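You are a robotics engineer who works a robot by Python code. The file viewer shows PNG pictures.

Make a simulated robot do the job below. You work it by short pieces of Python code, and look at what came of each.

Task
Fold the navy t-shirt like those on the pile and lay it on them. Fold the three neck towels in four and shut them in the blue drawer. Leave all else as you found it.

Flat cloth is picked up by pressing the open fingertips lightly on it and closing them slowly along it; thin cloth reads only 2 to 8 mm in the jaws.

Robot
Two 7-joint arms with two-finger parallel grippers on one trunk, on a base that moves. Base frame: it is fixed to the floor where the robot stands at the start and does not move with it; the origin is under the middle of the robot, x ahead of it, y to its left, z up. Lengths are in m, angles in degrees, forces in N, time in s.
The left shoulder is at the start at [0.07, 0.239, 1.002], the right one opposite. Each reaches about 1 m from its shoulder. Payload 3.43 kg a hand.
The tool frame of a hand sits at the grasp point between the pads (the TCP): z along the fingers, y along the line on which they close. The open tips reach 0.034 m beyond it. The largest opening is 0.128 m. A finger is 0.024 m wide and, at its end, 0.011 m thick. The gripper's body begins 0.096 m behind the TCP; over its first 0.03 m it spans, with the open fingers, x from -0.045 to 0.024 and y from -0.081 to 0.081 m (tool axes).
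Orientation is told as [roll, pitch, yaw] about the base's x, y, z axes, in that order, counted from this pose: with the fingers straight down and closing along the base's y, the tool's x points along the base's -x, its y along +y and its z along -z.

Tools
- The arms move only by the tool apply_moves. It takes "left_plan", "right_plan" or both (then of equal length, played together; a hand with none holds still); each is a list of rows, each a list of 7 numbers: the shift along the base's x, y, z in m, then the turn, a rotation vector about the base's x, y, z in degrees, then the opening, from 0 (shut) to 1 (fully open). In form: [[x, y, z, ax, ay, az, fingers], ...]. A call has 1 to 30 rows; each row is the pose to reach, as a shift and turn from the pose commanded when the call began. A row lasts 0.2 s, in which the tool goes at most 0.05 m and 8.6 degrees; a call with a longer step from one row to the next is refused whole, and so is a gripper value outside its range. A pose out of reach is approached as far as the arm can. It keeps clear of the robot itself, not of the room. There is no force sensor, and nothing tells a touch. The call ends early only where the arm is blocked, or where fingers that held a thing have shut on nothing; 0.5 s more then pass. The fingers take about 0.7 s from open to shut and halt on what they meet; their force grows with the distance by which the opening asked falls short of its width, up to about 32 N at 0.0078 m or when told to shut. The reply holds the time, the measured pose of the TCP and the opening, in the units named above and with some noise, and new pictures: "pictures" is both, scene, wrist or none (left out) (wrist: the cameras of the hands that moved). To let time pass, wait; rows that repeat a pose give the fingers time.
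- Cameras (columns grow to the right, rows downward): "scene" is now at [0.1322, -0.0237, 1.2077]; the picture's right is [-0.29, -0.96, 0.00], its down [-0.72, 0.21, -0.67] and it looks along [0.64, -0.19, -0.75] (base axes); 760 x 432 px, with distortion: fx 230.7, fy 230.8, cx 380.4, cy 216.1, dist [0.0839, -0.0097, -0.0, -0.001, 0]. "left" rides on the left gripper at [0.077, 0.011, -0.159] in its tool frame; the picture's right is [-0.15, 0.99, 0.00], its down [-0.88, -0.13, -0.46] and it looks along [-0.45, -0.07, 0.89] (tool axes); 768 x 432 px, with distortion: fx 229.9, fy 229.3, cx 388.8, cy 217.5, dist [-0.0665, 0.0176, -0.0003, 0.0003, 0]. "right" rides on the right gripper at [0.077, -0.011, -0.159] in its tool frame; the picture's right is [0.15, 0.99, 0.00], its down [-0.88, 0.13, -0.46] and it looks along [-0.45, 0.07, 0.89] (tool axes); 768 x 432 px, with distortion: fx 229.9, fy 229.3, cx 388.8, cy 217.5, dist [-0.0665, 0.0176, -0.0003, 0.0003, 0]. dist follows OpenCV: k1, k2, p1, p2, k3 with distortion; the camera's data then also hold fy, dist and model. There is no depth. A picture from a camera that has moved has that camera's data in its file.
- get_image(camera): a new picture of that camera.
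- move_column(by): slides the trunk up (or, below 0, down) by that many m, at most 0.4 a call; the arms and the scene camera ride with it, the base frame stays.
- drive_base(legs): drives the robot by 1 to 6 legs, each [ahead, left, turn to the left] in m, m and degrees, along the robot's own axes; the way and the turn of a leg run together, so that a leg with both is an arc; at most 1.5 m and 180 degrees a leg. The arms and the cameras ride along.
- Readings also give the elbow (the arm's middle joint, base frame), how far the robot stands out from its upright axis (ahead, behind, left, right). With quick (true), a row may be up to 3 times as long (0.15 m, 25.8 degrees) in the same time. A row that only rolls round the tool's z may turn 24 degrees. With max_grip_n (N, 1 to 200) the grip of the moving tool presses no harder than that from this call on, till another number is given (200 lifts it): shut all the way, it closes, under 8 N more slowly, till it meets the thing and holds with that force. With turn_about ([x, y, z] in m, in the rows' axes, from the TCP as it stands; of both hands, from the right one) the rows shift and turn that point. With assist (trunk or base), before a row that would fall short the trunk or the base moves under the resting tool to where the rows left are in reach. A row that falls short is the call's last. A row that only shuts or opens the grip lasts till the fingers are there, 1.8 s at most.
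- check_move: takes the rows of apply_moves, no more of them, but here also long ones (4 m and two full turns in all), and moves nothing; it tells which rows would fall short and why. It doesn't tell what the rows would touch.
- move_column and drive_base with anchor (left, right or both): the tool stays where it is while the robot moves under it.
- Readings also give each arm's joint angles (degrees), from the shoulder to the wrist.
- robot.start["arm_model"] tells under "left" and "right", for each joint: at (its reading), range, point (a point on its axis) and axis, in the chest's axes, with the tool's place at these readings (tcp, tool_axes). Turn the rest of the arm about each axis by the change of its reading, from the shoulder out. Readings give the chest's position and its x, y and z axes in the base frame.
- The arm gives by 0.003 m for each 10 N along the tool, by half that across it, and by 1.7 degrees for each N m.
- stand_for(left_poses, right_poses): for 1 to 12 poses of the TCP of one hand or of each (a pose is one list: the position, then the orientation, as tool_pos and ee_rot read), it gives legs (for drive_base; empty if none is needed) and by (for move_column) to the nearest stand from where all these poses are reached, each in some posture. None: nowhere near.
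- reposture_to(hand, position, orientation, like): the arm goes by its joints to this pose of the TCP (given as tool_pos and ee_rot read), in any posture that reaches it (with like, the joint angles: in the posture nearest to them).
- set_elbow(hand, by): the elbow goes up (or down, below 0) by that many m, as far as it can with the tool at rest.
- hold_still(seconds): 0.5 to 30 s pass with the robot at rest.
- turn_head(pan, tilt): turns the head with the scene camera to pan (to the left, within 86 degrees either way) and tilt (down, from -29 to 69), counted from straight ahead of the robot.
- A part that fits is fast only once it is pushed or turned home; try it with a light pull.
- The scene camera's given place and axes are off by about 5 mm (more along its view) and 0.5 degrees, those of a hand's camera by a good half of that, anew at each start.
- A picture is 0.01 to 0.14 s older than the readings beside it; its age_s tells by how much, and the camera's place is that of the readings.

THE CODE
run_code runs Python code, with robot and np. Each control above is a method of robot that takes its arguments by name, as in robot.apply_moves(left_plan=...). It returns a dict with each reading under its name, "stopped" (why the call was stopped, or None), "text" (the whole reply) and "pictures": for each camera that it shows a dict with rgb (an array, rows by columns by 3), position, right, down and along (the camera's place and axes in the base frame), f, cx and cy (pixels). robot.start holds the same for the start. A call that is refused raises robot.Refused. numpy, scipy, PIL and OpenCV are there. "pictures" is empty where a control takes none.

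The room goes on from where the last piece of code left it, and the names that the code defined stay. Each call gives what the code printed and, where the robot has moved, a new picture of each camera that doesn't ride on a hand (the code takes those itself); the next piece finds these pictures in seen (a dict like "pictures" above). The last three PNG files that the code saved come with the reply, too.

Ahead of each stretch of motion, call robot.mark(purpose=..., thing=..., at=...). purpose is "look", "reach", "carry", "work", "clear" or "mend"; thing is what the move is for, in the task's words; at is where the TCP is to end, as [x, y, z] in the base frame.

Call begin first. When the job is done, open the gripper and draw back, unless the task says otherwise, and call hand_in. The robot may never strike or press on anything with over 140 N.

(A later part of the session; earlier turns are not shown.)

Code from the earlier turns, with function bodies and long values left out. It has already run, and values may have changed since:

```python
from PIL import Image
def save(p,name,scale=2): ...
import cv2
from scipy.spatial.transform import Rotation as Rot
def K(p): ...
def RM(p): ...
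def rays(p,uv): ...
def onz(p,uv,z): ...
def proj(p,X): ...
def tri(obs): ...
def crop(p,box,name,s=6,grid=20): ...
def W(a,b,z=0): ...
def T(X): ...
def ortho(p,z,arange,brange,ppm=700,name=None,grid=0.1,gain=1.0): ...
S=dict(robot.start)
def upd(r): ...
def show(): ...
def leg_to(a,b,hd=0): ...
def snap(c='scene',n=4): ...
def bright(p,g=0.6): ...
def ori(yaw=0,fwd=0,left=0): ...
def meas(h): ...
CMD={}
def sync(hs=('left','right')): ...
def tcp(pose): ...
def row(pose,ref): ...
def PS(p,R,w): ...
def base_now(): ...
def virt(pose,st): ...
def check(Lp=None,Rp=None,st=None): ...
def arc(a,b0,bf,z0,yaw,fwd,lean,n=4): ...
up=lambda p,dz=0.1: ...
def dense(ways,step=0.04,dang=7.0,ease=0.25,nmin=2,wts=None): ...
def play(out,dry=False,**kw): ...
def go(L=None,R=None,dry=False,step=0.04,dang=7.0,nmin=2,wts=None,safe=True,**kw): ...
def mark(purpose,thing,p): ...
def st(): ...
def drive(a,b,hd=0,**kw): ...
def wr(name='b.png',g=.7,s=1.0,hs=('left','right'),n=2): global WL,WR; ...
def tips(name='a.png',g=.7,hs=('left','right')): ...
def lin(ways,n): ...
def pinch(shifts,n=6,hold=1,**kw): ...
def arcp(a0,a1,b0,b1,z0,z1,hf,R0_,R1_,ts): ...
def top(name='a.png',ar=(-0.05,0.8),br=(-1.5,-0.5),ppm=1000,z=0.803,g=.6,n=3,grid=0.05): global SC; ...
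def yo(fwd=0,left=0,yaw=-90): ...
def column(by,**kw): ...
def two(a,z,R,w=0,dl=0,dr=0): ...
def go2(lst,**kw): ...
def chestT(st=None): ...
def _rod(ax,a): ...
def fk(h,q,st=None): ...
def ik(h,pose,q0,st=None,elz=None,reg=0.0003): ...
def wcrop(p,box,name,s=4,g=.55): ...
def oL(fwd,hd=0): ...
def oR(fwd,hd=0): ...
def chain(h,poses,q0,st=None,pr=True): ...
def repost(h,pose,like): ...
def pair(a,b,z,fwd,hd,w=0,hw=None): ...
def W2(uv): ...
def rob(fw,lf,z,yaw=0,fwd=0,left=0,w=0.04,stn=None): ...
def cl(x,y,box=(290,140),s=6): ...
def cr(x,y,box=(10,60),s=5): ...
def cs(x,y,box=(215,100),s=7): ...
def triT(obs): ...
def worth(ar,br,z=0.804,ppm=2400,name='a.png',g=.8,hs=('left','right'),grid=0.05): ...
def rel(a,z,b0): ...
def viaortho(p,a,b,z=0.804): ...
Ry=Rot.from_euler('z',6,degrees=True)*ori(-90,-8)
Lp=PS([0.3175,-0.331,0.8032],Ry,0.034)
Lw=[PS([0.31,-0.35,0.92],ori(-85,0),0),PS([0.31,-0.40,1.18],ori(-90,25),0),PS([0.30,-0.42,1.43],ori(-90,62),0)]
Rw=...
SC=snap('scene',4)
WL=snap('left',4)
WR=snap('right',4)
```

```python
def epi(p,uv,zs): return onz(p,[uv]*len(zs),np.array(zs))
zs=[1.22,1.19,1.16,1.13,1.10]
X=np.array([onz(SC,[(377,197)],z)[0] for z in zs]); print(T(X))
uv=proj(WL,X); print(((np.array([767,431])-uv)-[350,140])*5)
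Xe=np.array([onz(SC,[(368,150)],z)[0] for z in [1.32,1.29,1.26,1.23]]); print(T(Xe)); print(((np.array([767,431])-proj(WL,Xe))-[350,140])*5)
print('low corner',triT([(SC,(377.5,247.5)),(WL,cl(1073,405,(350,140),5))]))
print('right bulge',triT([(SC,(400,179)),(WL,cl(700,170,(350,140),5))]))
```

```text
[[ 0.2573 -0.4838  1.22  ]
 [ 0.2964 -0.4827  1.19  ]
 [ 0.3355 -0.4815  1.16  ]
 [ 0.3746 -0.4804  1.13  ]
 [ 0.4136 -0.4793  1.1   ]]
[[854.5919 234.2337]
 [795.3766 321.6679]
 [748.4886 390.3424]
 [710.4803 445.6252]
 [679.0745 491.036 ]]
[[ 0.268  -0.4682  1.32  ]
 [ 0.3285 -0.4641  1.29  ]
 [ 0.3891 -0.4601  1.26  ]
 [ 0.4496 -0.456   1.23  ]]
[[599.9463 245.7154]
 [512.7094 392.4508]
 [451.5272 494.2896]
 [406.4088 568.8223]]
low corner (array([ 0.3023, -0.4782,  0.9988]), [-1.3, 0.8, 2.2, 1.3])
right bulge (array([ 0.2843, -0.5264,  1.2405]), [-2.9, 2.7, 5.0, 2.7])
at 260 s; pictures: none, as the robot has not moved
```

```python
def hor(hd,pitch=90,roll=0):
    """fingers toward heading hd, pitched from down by pitch; roll about the fingers (0: camera below, 90: camera right, 180: on top)"""
    return Rot.from_euler('z',hd,degrees=True)*ori(roll,pitch)
Rp=PS([0.20,-0.56,1.20],hor(45,85,0),0.06)
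r=go(R=[Rp],dry=True)
q,e,el=ik('right',Rp,S['right_joint angles']); print(q.round(0),e,el)
Rp2=PS([0.20,-0.56,1.20],hor(45,85,90),0.06)
r=go(R=[Rp2],dry=True)
if 'every' in go(R=[Rp],dry=True)['text']:
    mark('reach','yellow neck towel',Rp)
    go(R=[Rp],dang=8); st(); wr(n=3); SC=snap('scene',3)
    wcrop(WR,(260,130,520,400),'a.png',4,.8)
```

```text
8 rows: right hand would fall short: row 5, 6, 7, 8 (row 5: joint 4 at its end (1 is at the shoulder); short by 0.015 m and 5.0 degrees; the last pose is in reach with the trunk moved by -0.35 m; with assist the robot looks for a place from which the rows are in reach)
[ 66.  67. -88. 144. 148.  22. -78.] 0.568212029399676 [-0.014  -1.1141  1.2231]
15 rows: right hand would fall short: row 8, 9, 10, 11, 12, 13, 14, 15 (row 8: joint 4 at its end (1 is at the shoulder); short by 0.012 m and 9.0 degrees; the last pose is in reach with the trunk moved by -0.35 m; with assist the robot looks for a place from which the rows are in reach)
8 rows: right hand would fall short: row 5, 6, 7, 8 (row 5: joint 4 at its end (1 is at the shoulder); short by 0.015 m and 5.0 degrees; the last pose is in reach with the trunk moved by -0.35 m; with assist the robot looks for a place from which the rows are in reach)
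at 260 s; pictures: scene
```

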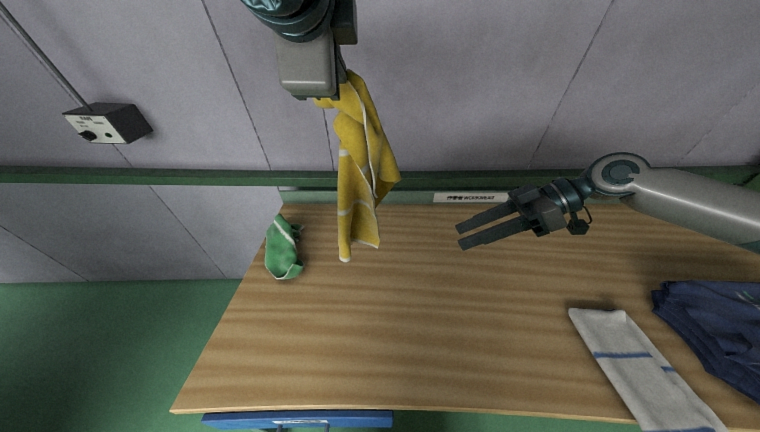

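```python
Lp=PS([0.46,-0.42,1.41],ori(-90,55),0); Rp=PS([0.355,-0.55,1.18],hor(40,85,0),0.06)
go([Lp],[Rp],dry=True)
mark('reach','yellow neck towel',Rp)
go([Lp],[Rp],dang=7,step=0.03); st(); 
robot.hold_still(seconds=1.0)
wr(n=3); SC=snap('scene',3)
wcrop(WR,(260,130,520,400),'a.png',4,.8)
crop(bright(SC,.75),(310,50,430,250),'c.png',5,10)
```

```text
9 rows: every row is in reach
left tip [ 0.4598 -0.4197  1.4098] cmd-meas mm [ 0.2 -0.3  0.2] dir [ 0.82 -0.   -0.57] w 0.0027 j [121.5, 25.2, -90.4, 102.6, 66.4, -84.1, -11.7]
right tip [ 0.3551 -0.5507  1.1806] cmd-meas mm [-0.1  0.7 -0.6] dir [ 0.76  0.64 -0.09] w 0.0597 j [43.0, 45.6, -50.2, 136.0, 13.6, -44.2, 49.3]
base [-0.269 -0.495  0.5    1.302] t 262.6 stopped None
at 267 s; pictures: scene, b.png, a.png, c.png
```

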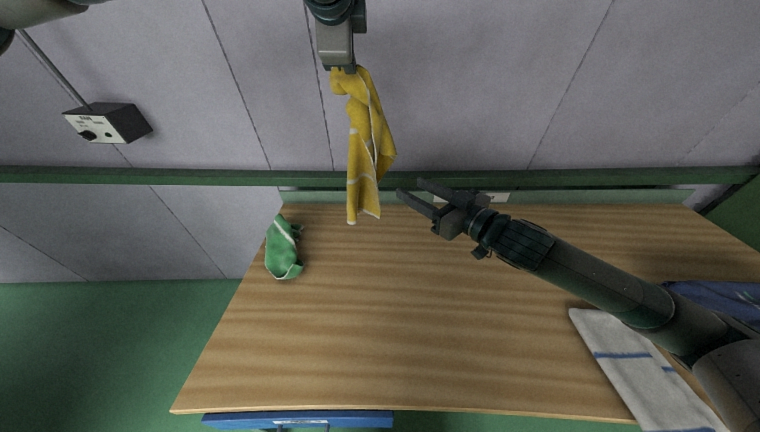

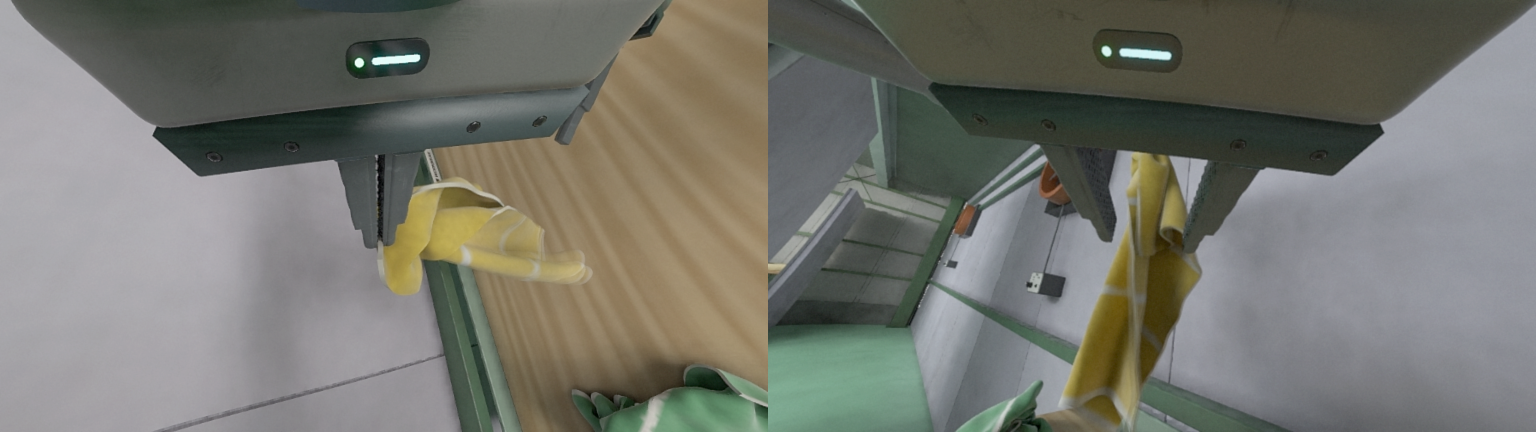

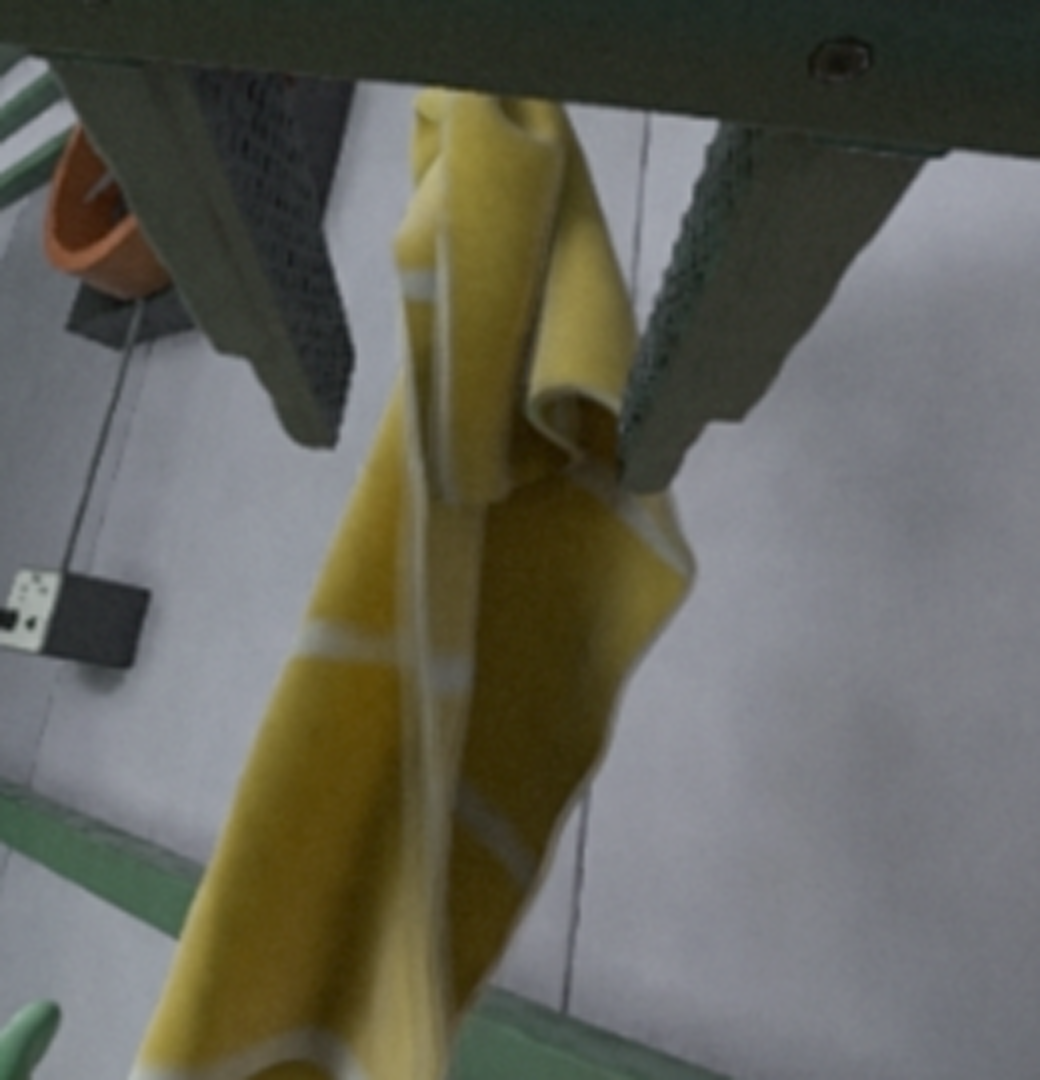

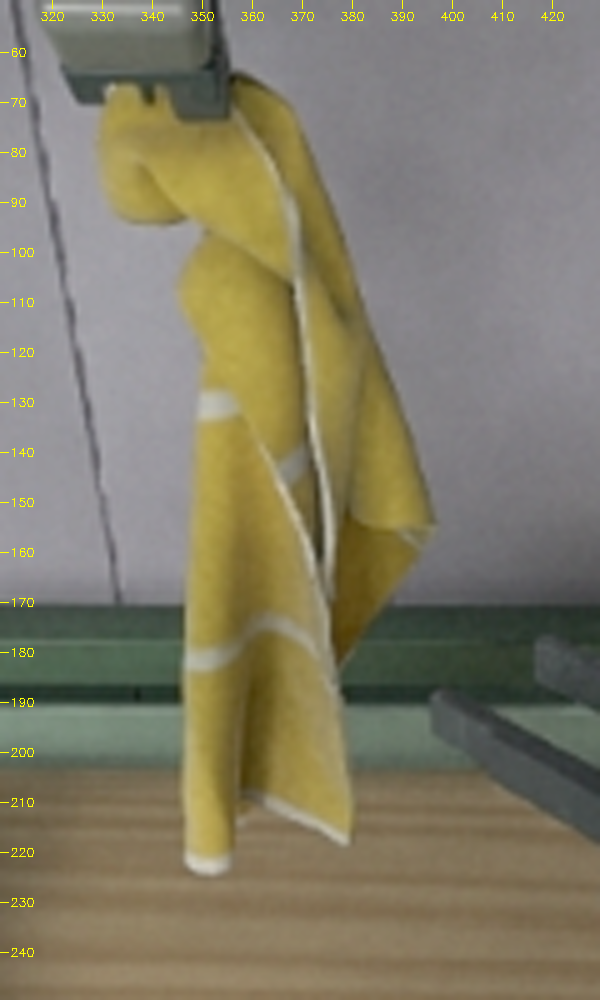

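```python
import time
upd(robot.hold_still(seconds=4.0))
WR=snap('right',1); SC=snap('scene',1); WL=snap('left',1)
a=wcrop(WR,(330,150,450,330),None,6,.8); Image.fromarray(a).save('a.png')
crop(bright(SC,.75),(340,110,410,200),'c.png',10,10)
wcrop(WL,(400,160,600,300),'b.png',6,.9);
```

```text
at 271 s; pictures: scene, a.png, c.png, b.png
```

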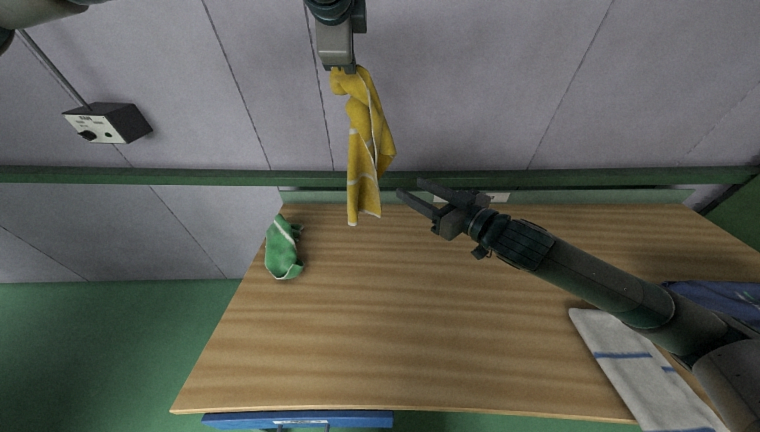

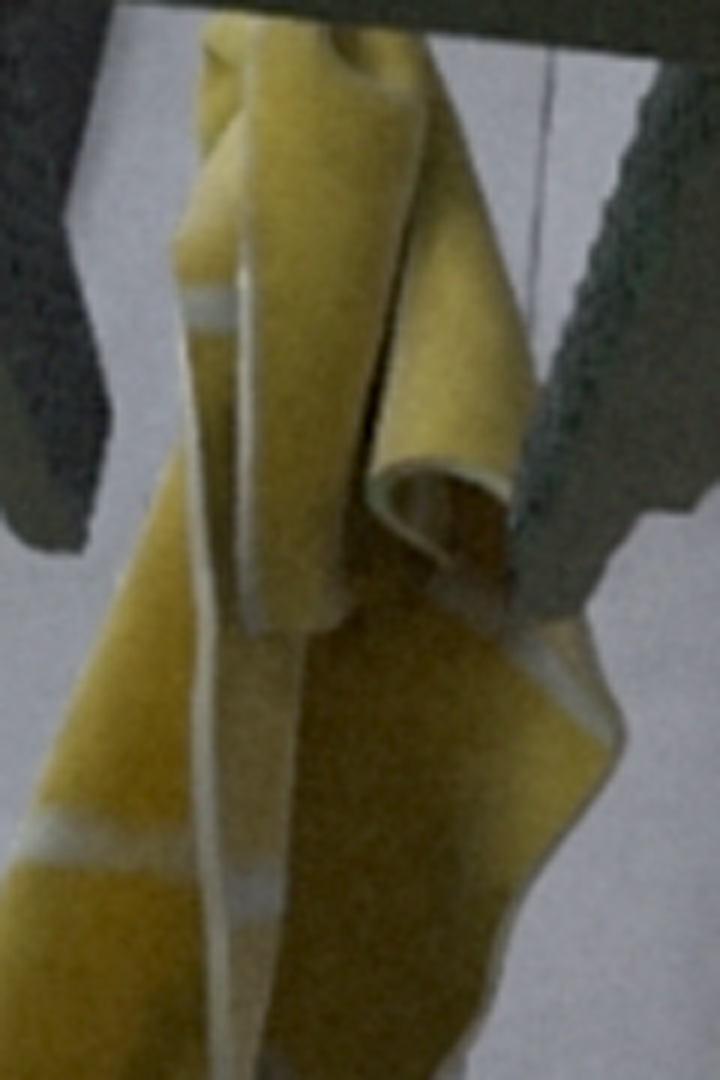

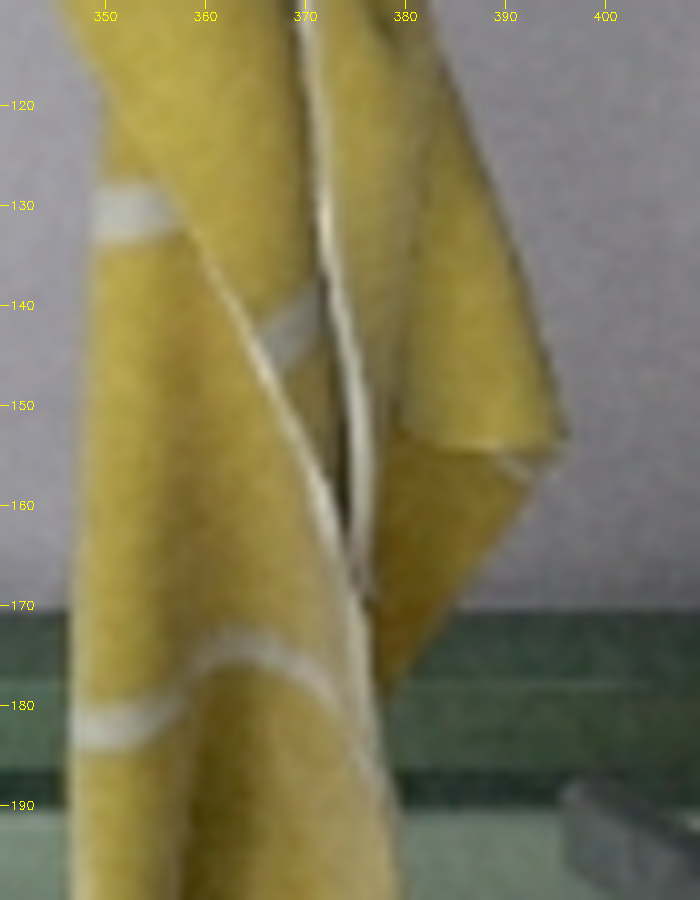

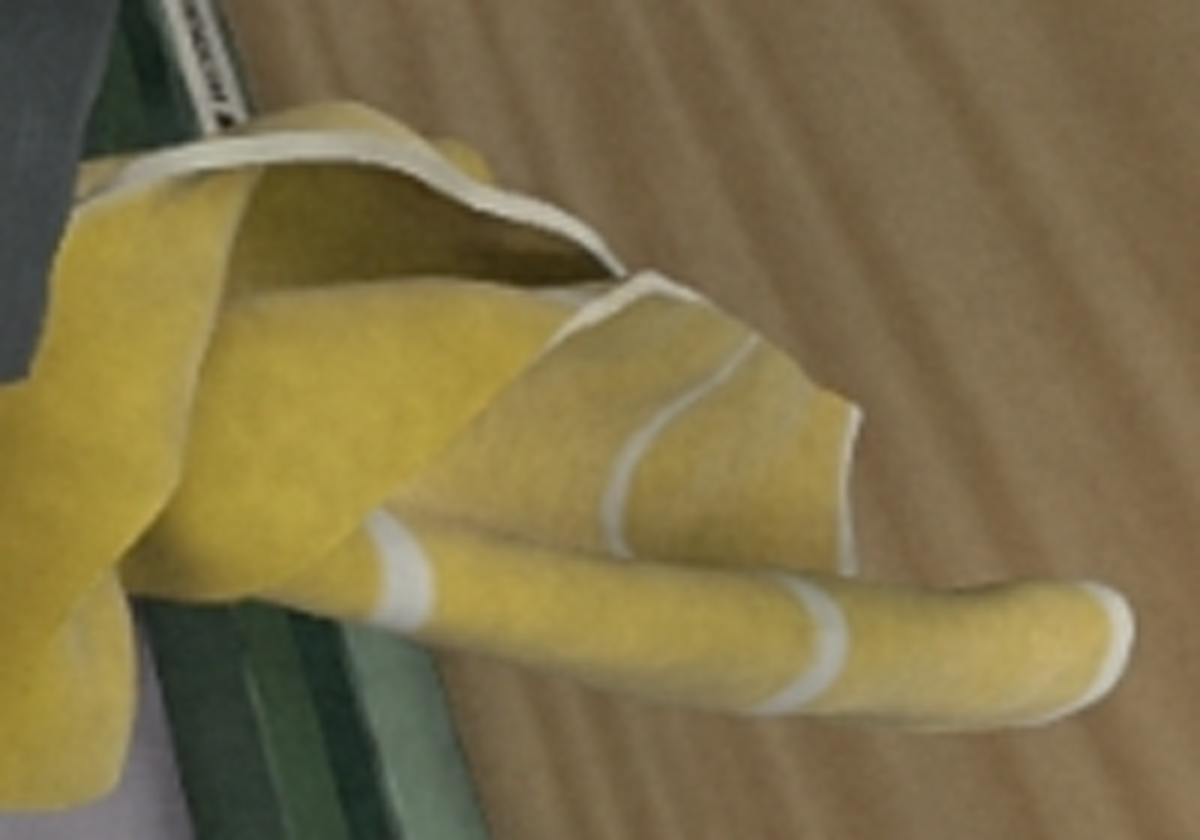

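```python
def curve3d(pA,ptsA,pB,ptsB):
    """3-D points of a curve traced in two pictures"""
    B=np.array(ptsB,float); s=np.r_[0,np.cumsum(np.linalg.norm(np.diff(B,axis=0),axis=1))]; u=np.linspace(0,s[-1],300)
    Bd=np.c_[np.interp(u,s,B[:,0]),np.interp(u,s,B[:,1])]; dB=rays(pB,Bd); out=[]
    for uv in ptsA:
        dA=rays(pA,uv)[0]; n=np.cross(dA,pB['position']-pA['position']); n/=np.linalg.norm(n)
        i=np.argmin(abs(dB@n)); X,e=tri([(pA,uv),(pB,Bd[i])]); out.append(np.r_[T(X),abs(dB[i]@n)*230])
    return np.array(out)
cR=lambda x,y: cl(x,y,(330,150),6); cL=lambda x,y: cl(x,y,(400,160),6); cS=lambda x,y: cs(x,y,(340,110),10)
print('Y1',triT([(WR,cR(245,633)),(SC,cS(365,598))]))
eR=[cR(252,30),cR(248,200),cR(243,400),cR(243,550),cR(245,633)]
eS=[cS(305,0),cS(322,200),cS(348,340),cS(363,450),cS(360,560),cS(365,598)]
eL=[cL(150,170),cL(300,145),cL(400,155),cL(490,198),cL(570,225),cL(622,272)]
print(curve3d(WR,eR,SC,eS)); print(curve3d(WL,eL,WR,eR))
oR_=[cR(178,280),cR(192,450),cR(205,620),cR(205,800),cR(215,950)]
oS=[cS(170,185),cS(260,350),cS(325,500),cS(358,620),cS(375,760),cS(400,880)]
print(curve3d(WR,oR_,SC,oS))
print('long edge from Y1',curve3d(WR,[cR(345,622),cR(372,480),cR(430,462)],SC,[cS(365,598),cS(385,480),cS(400,435),cS(450,448),cS(565,440)]))
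```

```text
Y1 (array([ 0.4285, -0.4757,  1.1823]), [-1.1, 0.8, -0.4, 0.5])
[[ 0.4031 -0.4676  1.3308  0.0375]
 [ 0.408  -0.472   1.2821  0.0369]
 [ 0.4125 -0.4772  1.2309  0.0416]
 [ 0.4216 -0.476   1.1984  0.0279]
 [ 0.4285 -0.4757  1.1823  1.2757]]
[[ 0.4258 -0.4516  1.3615 12.8999]
 [ 0.4128 -0.4599  1.343   4.3855]
 [ 0.4087 -0.4637  1.3226  0.0846]
 [ 0.4132 -0.4669  1.2842  0.0601]
 [ 0.416  -0.4714  1.2452  0.0451]
 [ 0.4241 -0.472   1.206   0.0289]]
[[ 0.4073 -0.4531  1.2643  0.0239]
 [ 0.4072 -0.4693  1.2178  0.0259]
 [ 0.4138 -0.4759  1.1803  0.0325]
 [ 0.4198 -0.4786  1.1436  0.0218]
 [ 0.4263 -0.4818  1.1151  0.0254]]
long edge from Y1 [[ 0.4551 -0.4797  1.1906  0.0121]
 [ 0.4465 -0.4894  1.2221  0.0029]
 [ 0.4416 -0.5097  1.2225  0.0297]]
at 271 s; pictures: none, as the robot has not moved
```

```python
Rh=hor(8,90,0)
Rw=[PS([0.36,-0.495,1.27],hor(14,88,0),0.03),PS([0.385,-0.4795,1.28],Rh,0.022),PS([0.430,-0.4735,1.28],Rh,0.022)]
go(R=Rw+[PS([0.445,-0.477,1.20],Rh,0.02)],dry=True)
mark('reach','yellow neck towel',PS([0.445,-0.477,1.20],Rh,0.02))
go(R=Rw,step=0.025,wts=[1,1,2]); st(); wr(n=1); tips()
SC=snap('scene',1); crop(bright(SC,.75),(330,70,430,200),'c.png',7,10)
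```

```text
9 rows: every row is in reach
left tip [ 0.4598 -0.4182  1.4102] cmd-meas mm [ 0.2 -1.8 -0.2] dir [ 0.82 -0.   -0.57] w 0.0027 j [121.6, 25.2, -90.3, 102.5, 66.7, -84.2, -11.8]
right tip [ 0.4299 -0.473   1.2798] cmd-meas mm [ 0.1 -0.5  0.2] dir [0.99 0.14 0.  ] w 0.0228 j [56.8, 11.0, -56.9, 124.7, -17.7, -90.2, 52.4]
base [-0.269 -0.495  0.5    1.302] t 274.0 stopped None
at 276 s; pictures: scene, b.png, a.png, c.png
```

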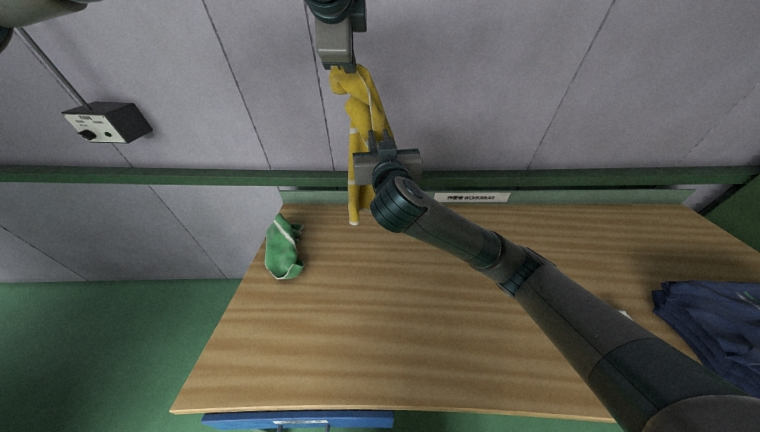

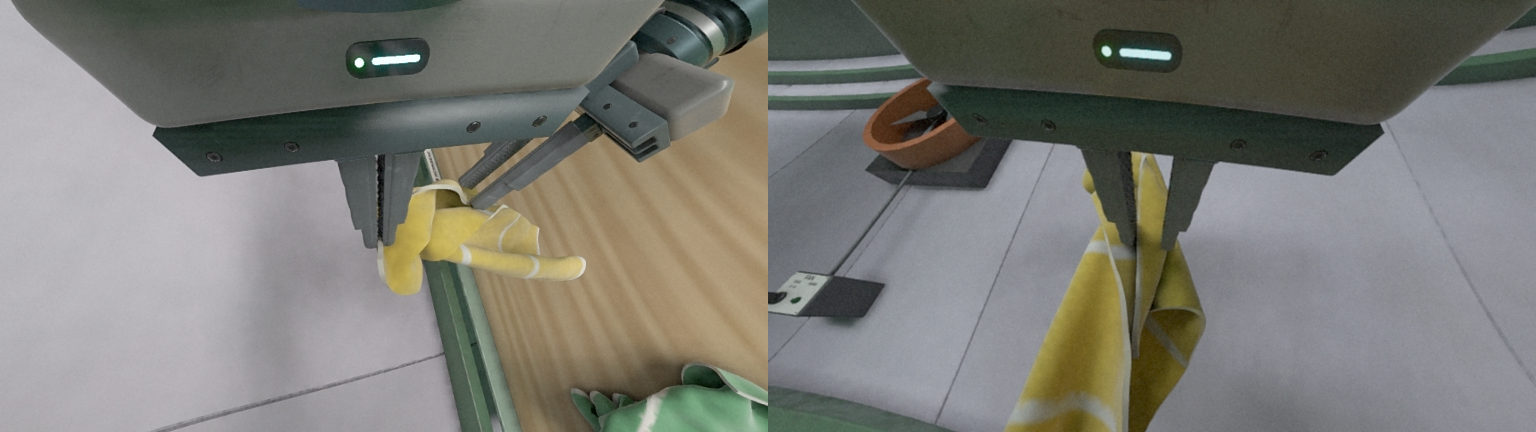

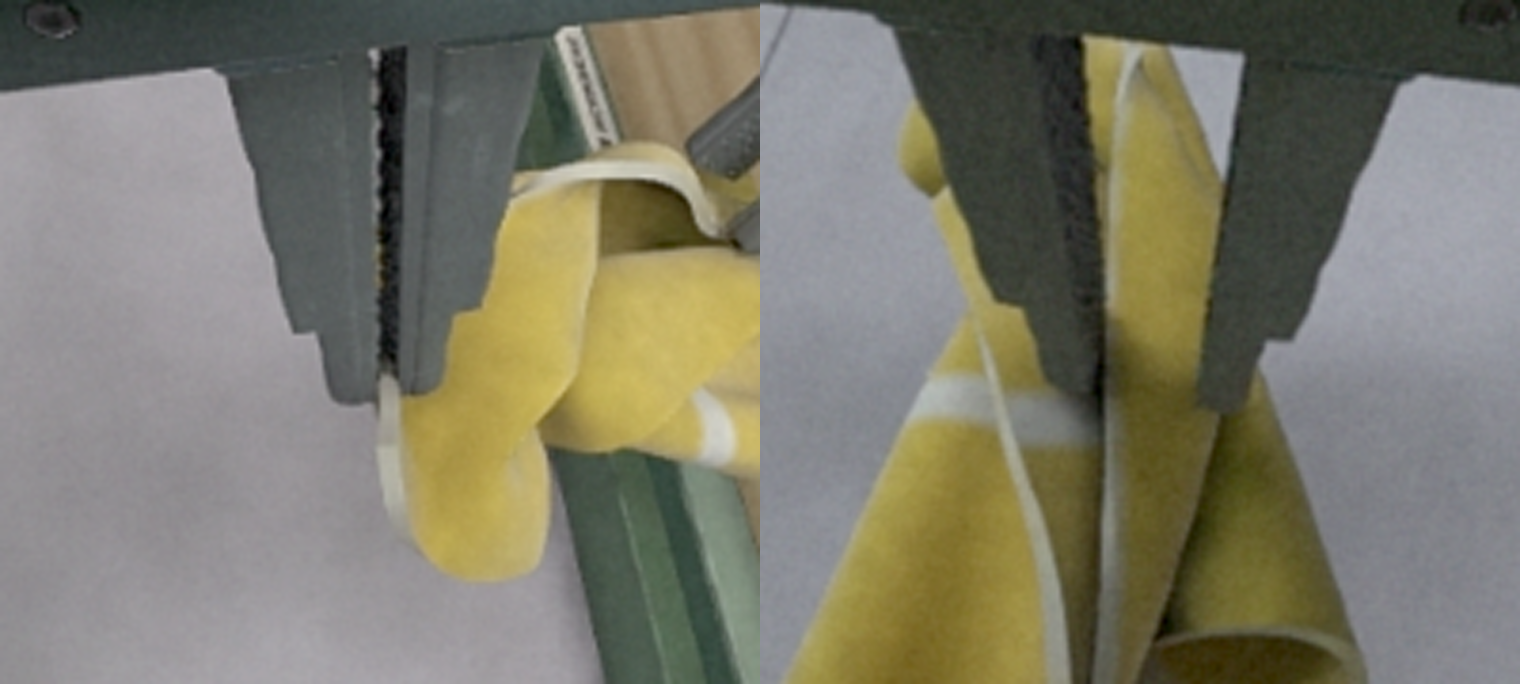

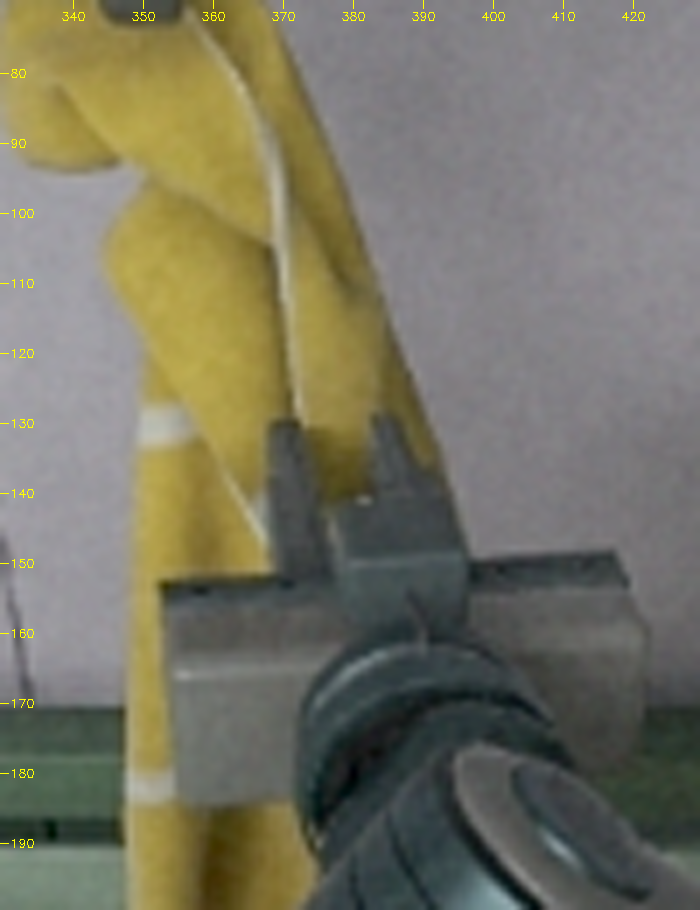

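```python
Rw=[PS([0.432,-0.478,1.25],Rh,0.03),PS([0.444,-0.480,1.203],Rh,0.026)]
mark('reach','yellow neck towel',Rw[-1])
go(R=Rw,step=0.014); st(); wr(n=1); tips()
```

```text
left tip [ 0.4598 -0.4183  1.4101] cmd-meas mm [ 0.2 -1.7 -0.1] dir [ 0.82 -0.   -0.57] w 0.0027 j [121.5, 25.3, -90.3, 102.6, 66.5, -84.2, -11.7]
right tip [ 0.4437 -0.4806  1.2035] cmd-meas mm [ 0.3  0.6 -0.5] dir [0.99 0.14 0.  ] w 0.0267 j [49.4, 14.7, -60.2, 121.2, -24.3, -81.4, 57.9]
base [-0.269 -0.495  0.5    1.303] t 277.9 stopped None
at 279 s; pictures: scene, b.png, a.png
```

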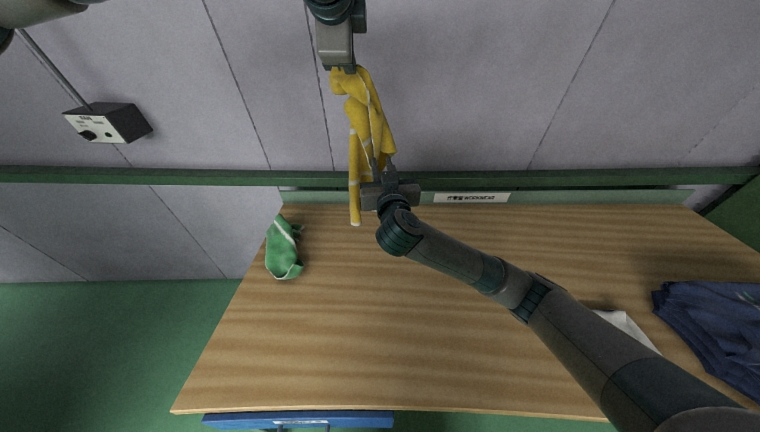

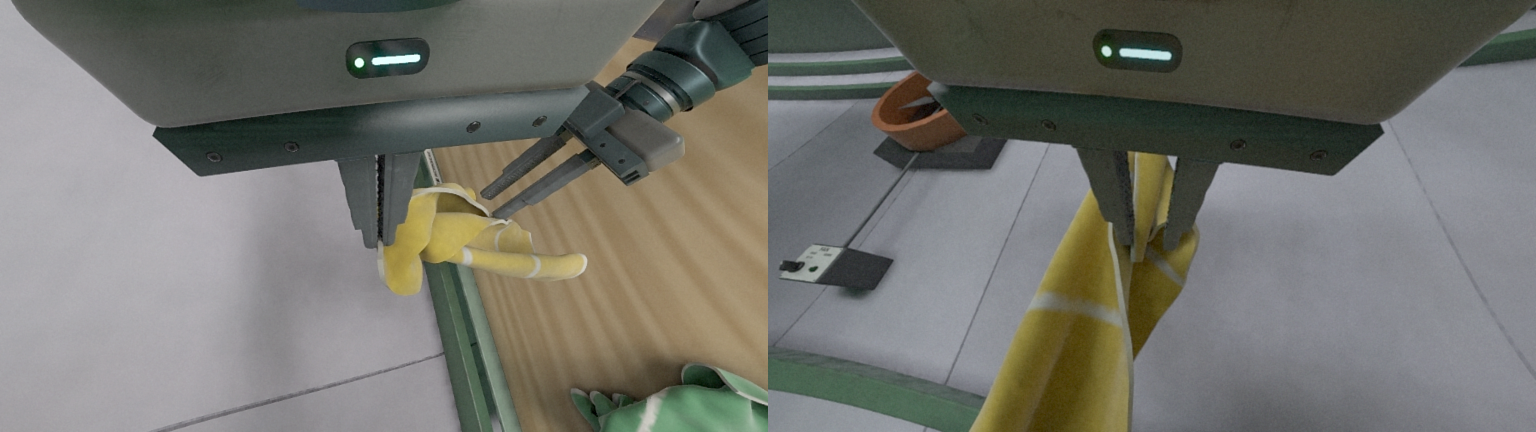

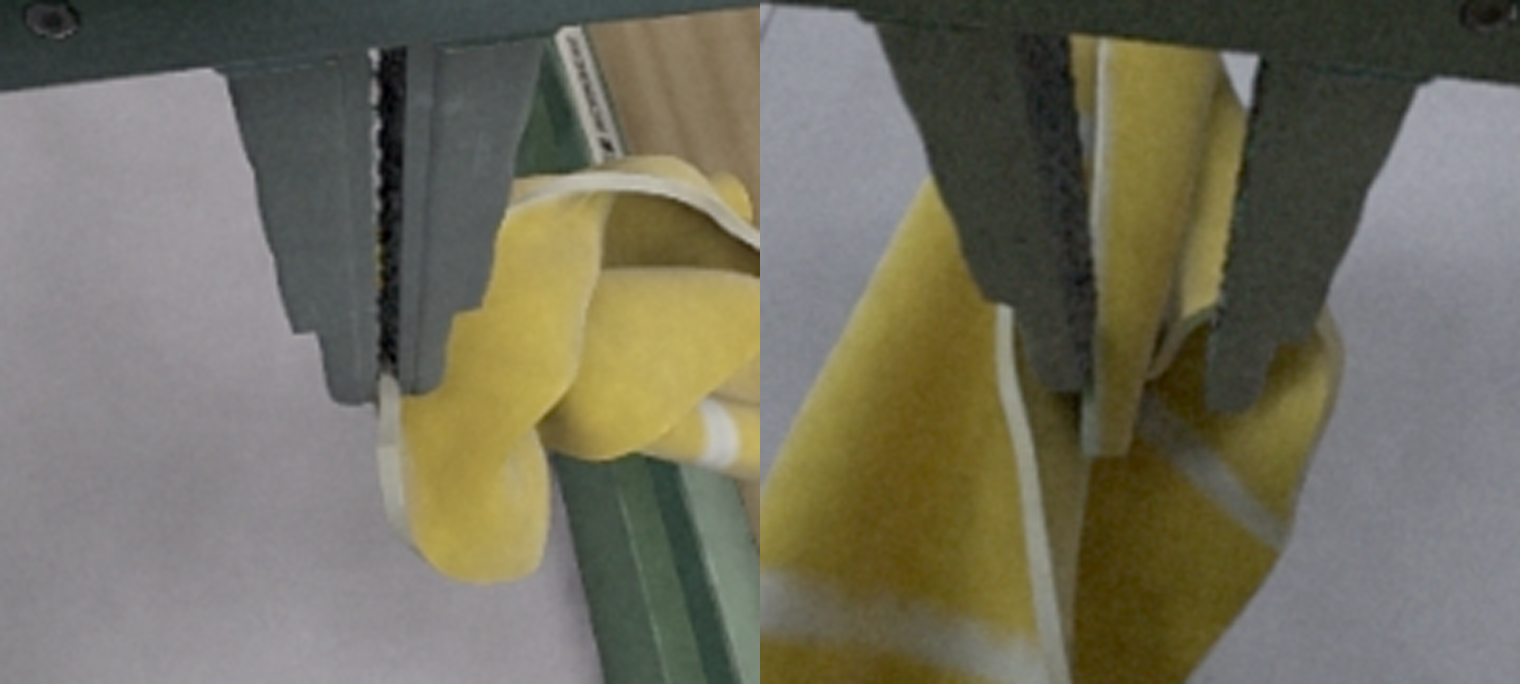

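```python
st()
wr()
import inspect
```

```text
left tip [ 0.4598 -0.4183  1.4101] cmd-meas mm [ 0.2 -1.7 -0.1] dir [ 0.82 -0.   -0.57] w 0.0027 j [121.5, 25.3, -90.3, 102.6, 66.5, -84.2, -11.7]
right tip [ 0.4437 -0.4806  1.2035] cmd-meas mm [ 0.3  0.6 -0.5] dir [0.99 0.14 0.  ] w 0.0267 j [49.4, 14.7, -60.2, 121.2, -24.3, -81.4, 57.9]
base [-0.269 -0.495  0.5    1.303] t 277.9 stopped None
at 279 s; pictures: b.png
```

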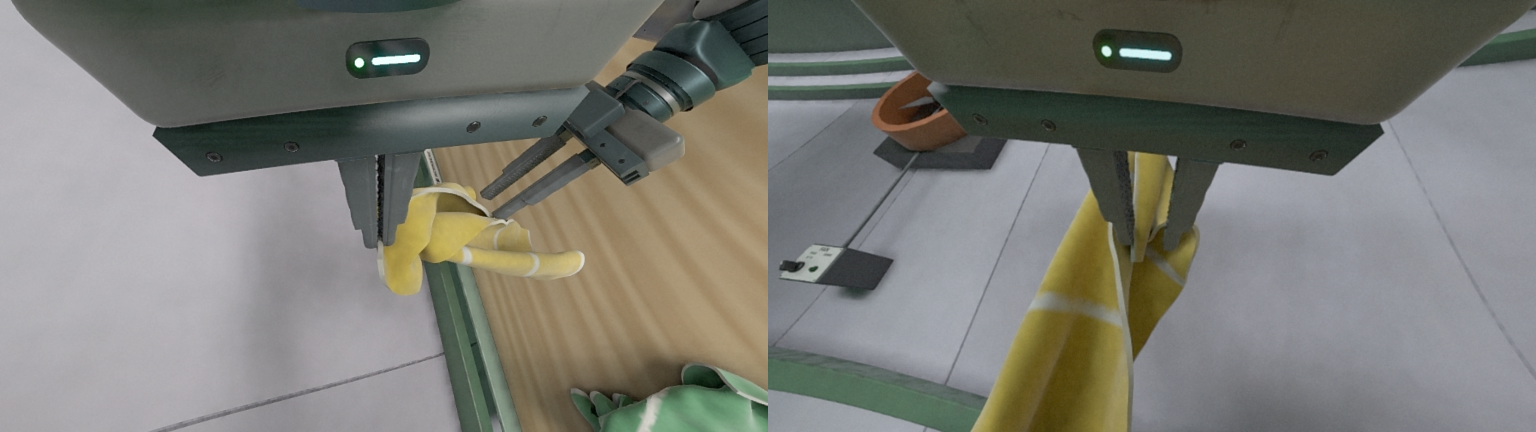

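```python
wcrop(WR,(290,130,470,310),'a.png',5,.7)
wcrop(WL,(400,140,600,290),'b.png',5,.7)
SC=snap('scene',3)
print(proj(SC,CMD['right'][0]) if False else '')
Image.fromarray(bright(SC,.7)['rgb']).resize((1520,864),Image.BICUBIC).save('c.png')
```

```text
at 279 s; pictures: a.png, b.png, c.png
```

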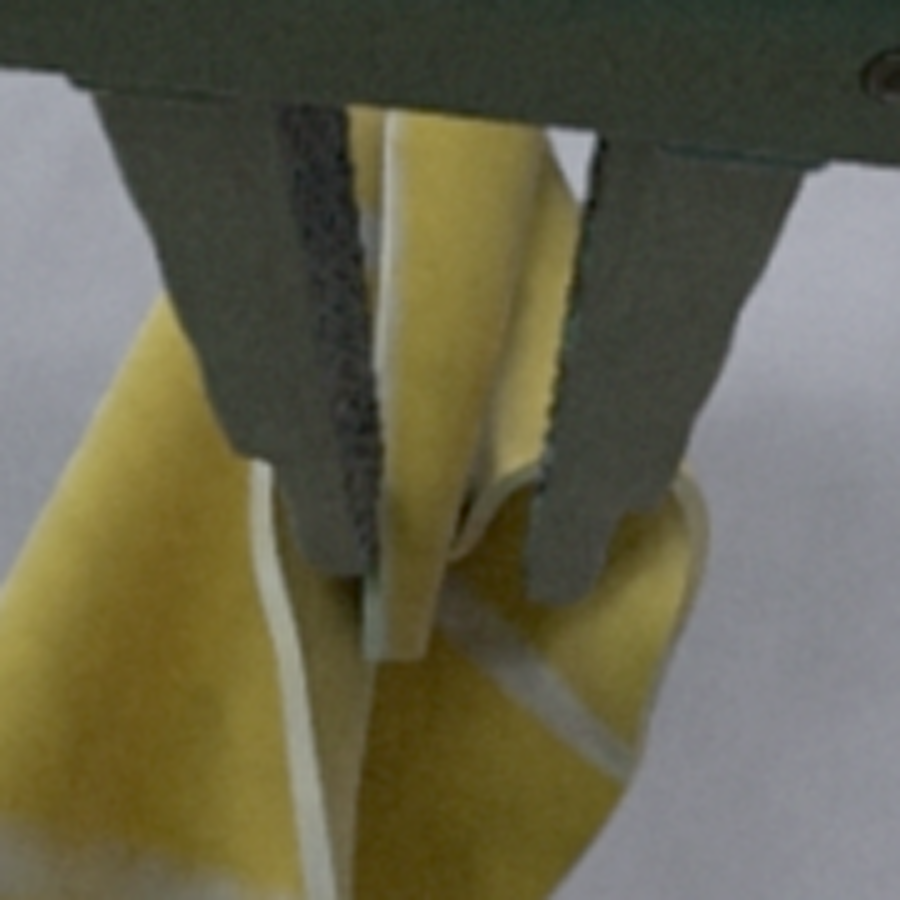

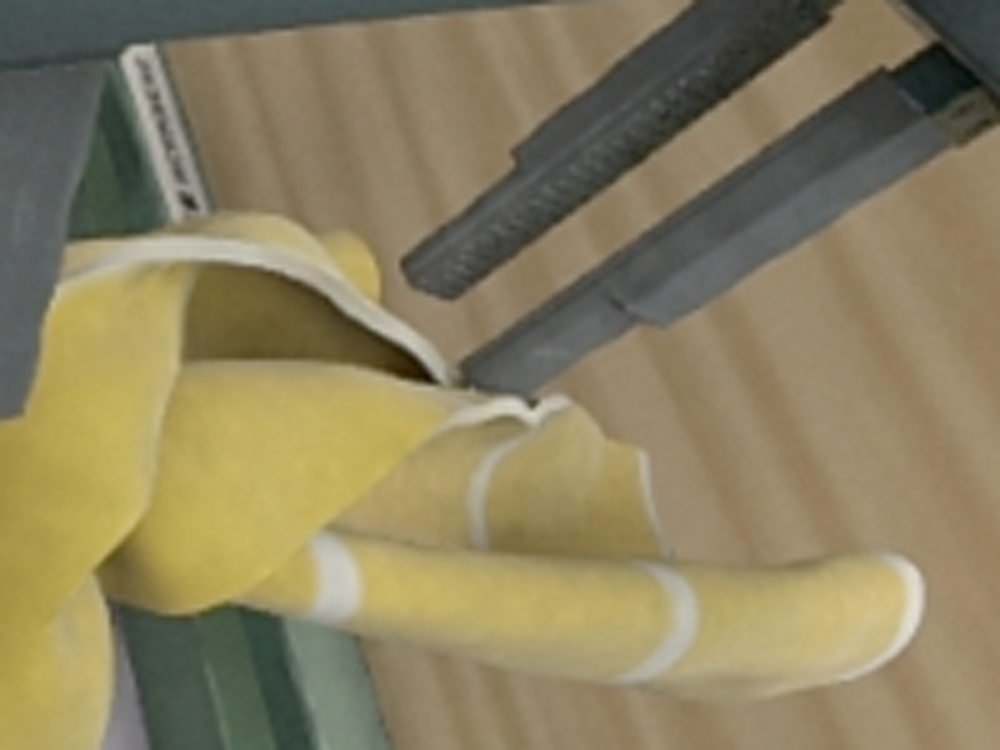

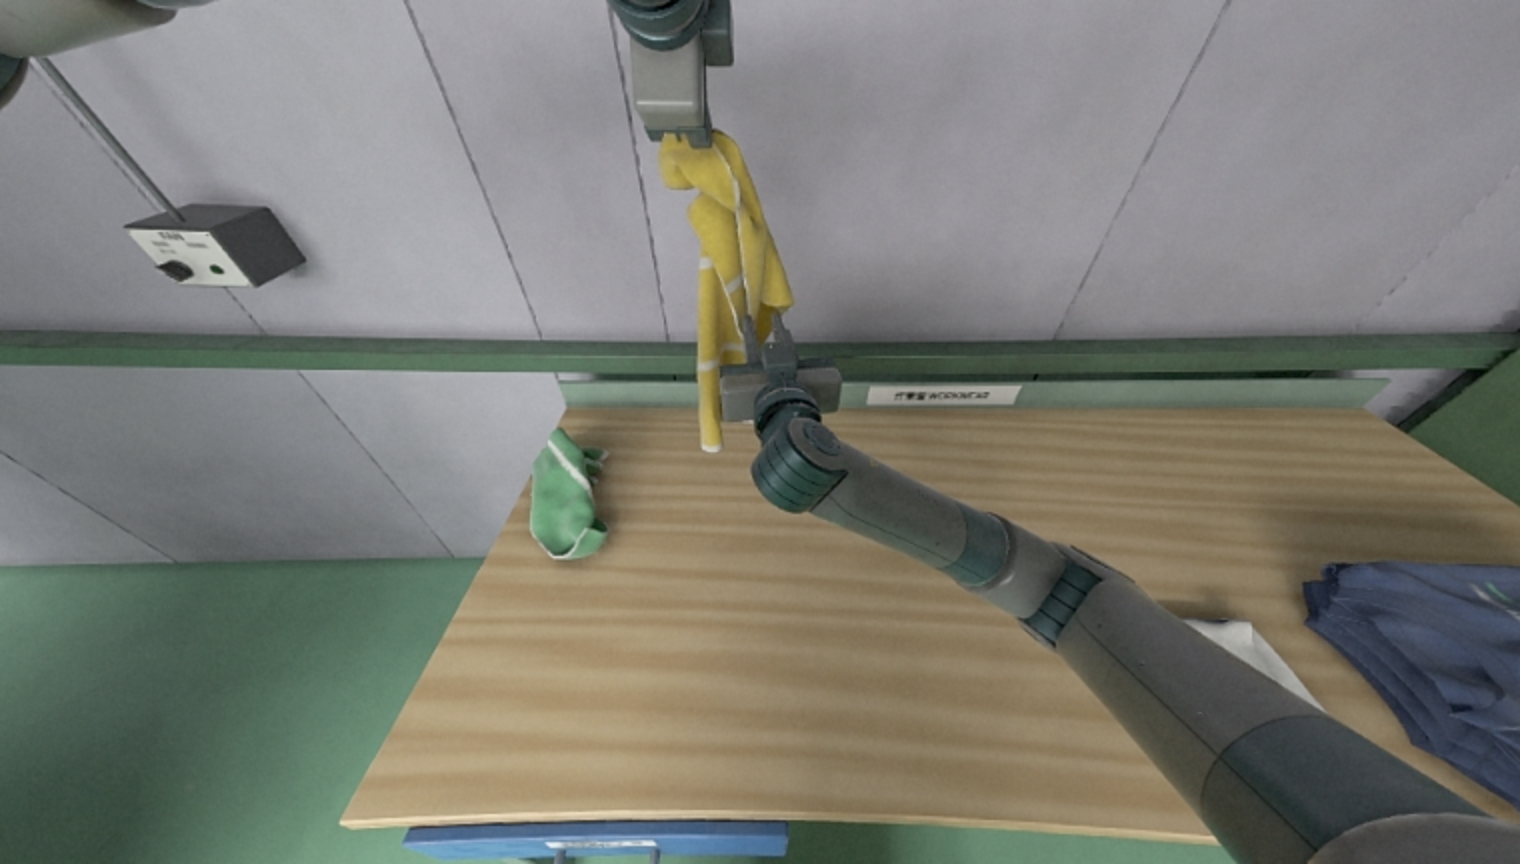

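```python
pr=cl(374,658,(290,130),5); pl=cl(566,398,(400,140),5)
print(triT([(WR,pr),(WL,pl)]))
print(triT([(WR,pr),(WL,cl(535,415,(400,140),5))]))
# right fingertip projections
p,R,w=CMD['right']
for nm,P in (('L',WL),('R',WR)):
    for s in (-1,1):
        for x in (-0.01,0.01):
            q=p+R.apply([x,s*0.013,0])
            uv=proj(P,W(*q))[0]; u=np.array(W2(uv))
            box=(400,140) if nm=='L' else (290,130)
            print(nm,s,x,q.round(3),((u-box+.5)*5).round())
```

```text
(array([ 0.4341, -0.4661,  1.1716]), [10.7, -2.1, 3.7, 4.7])
(array([ 0.4437, -0.464 ,  1.1742]), [9.8, -2.0, 3.5, 4.5])
L -1 -0.01 [ 0.446 -0.493  1.213] [413. 294.]
L -1 0.01 [ 0.446 -0.493  1.193] [447. 306.]
L 1 -0.01 [ 0.442 -0.467  1.213] [454. 363.]
L 1 0.01 [ 0.442 -0.467  1.193] [488. 373.]
R -1 -0.01 [ 0.446 -0.493  1.213] [520. 483.]
R -1 0.01 [ 0.446 -0.493  1.193] [506. 585.]
R 1 -0.01 [ 0.442 -0.467  1.213] [380. 464.]
R 1 0.01 [ 0.442 -0.467  1.193] [361. 565.]
at 279 s; pictures: none, as the robot has not moved
```

```python
im=wcrop(WL,(400,140,600,290),None,5,.7).copy()
box=(330,100,430,220); s=8
ims=cv2.resize(bright(SC,.7)['rgb'][box[1]:box[3],box[0]:box[2]],None,fx=s,fy=s,interpolation=cv2.INTER_CUBIC)
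for (x,y),col in (((374,658),(255,0,0)),((380,480),(0,0,255)),((388,150),(0,200,0))):
    d=rays(WR,cl(x,y,(290,130),5))[0]
    for t in np.arange(0.15,0.29,0.02):
        X=WR['position']+d*t
        u=((np.array(W2(proj(WL,X)[0]))-(400,140)+.5)*5).astype(int)
        cv2.circle(im,tuple(int(v) for v in u),3,col,-1); cv2.putText(im,'%d'%round(t*100),(int(u[0])+4,int(u[1])),0,.45,col,1)
        u=((proj(SC,X)[0]-box[:2]+.5)*s).astype(int)
        cv2.circle(ims,tuple(int(v) for v in u),3,col,-1); cv2.putText(ims,'%d'%round(t*100),(int(u[0])+4,int(u[1])),0,.45,col,1)
        print(col,round(t,2),T(X).round(3))
Image.fromarray(im).save('a.png'); Image.fromarray(ims).save('b.png')
```

```text
(255, 0, 0) 0.15 [ 0.396 -0.484  1.164]
(255, 0, 0) 0.17 [ 0.414 -0.479  1.169]
(255, 0, 0) 0.19 [ 0.433 -0.475  1.174]
(255, 0, 0) 0.21 [ 0.452 -0.47   1.179]
(255, 0, 0) 0.23 [ 0.471 -0.466  1.184]
(255, 0, 0) 0.25 [ 0.49  -0.461  1.189]
(255, 0, 0) 0.27 [ 0.508 -0.456  1.194]
(0, 0, 255) 0.15 [ 0.388 -0.482  1.185]
(0, 0, 255) 0.17 [ 0.405 -0.478  1.193]
(0, 0, 255) 0.19 [ 0.423 -0.473  1.201]
(0, 0, 255) 0.21 [ 0.441 -0.468  1.209]
(0, 0, 255) 0.23 [ 0.459 -0.463  1.217]
(0, 0, 255) 0.25 [ 0.476 -0.459  1.225]
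(0, 0, 255) 0.27 [ 0.494 -0.454  1.233]
(0, 200, 0) 0.15 [ 0.365 -0.482  1.221]
(0, 200, 0) 0.17 [ 0.38  -0.477  1.234]
(0, 200, 0) 0.19 [ 0.394 -0.472  1.247]
(0, 200, 0) 0.21 [ 0.409 -0.467  1.259]
(0, 200, 0) 0.23 [ 0.424 -0.462  1.272]
(0, 200, 0) 0.25 [ 0.438 -0.457  1.284]
(0, 200, 0) 0.27 [ 0.453 -0.452  1.297]
at 279 s; pictures: a.png, b.png
```

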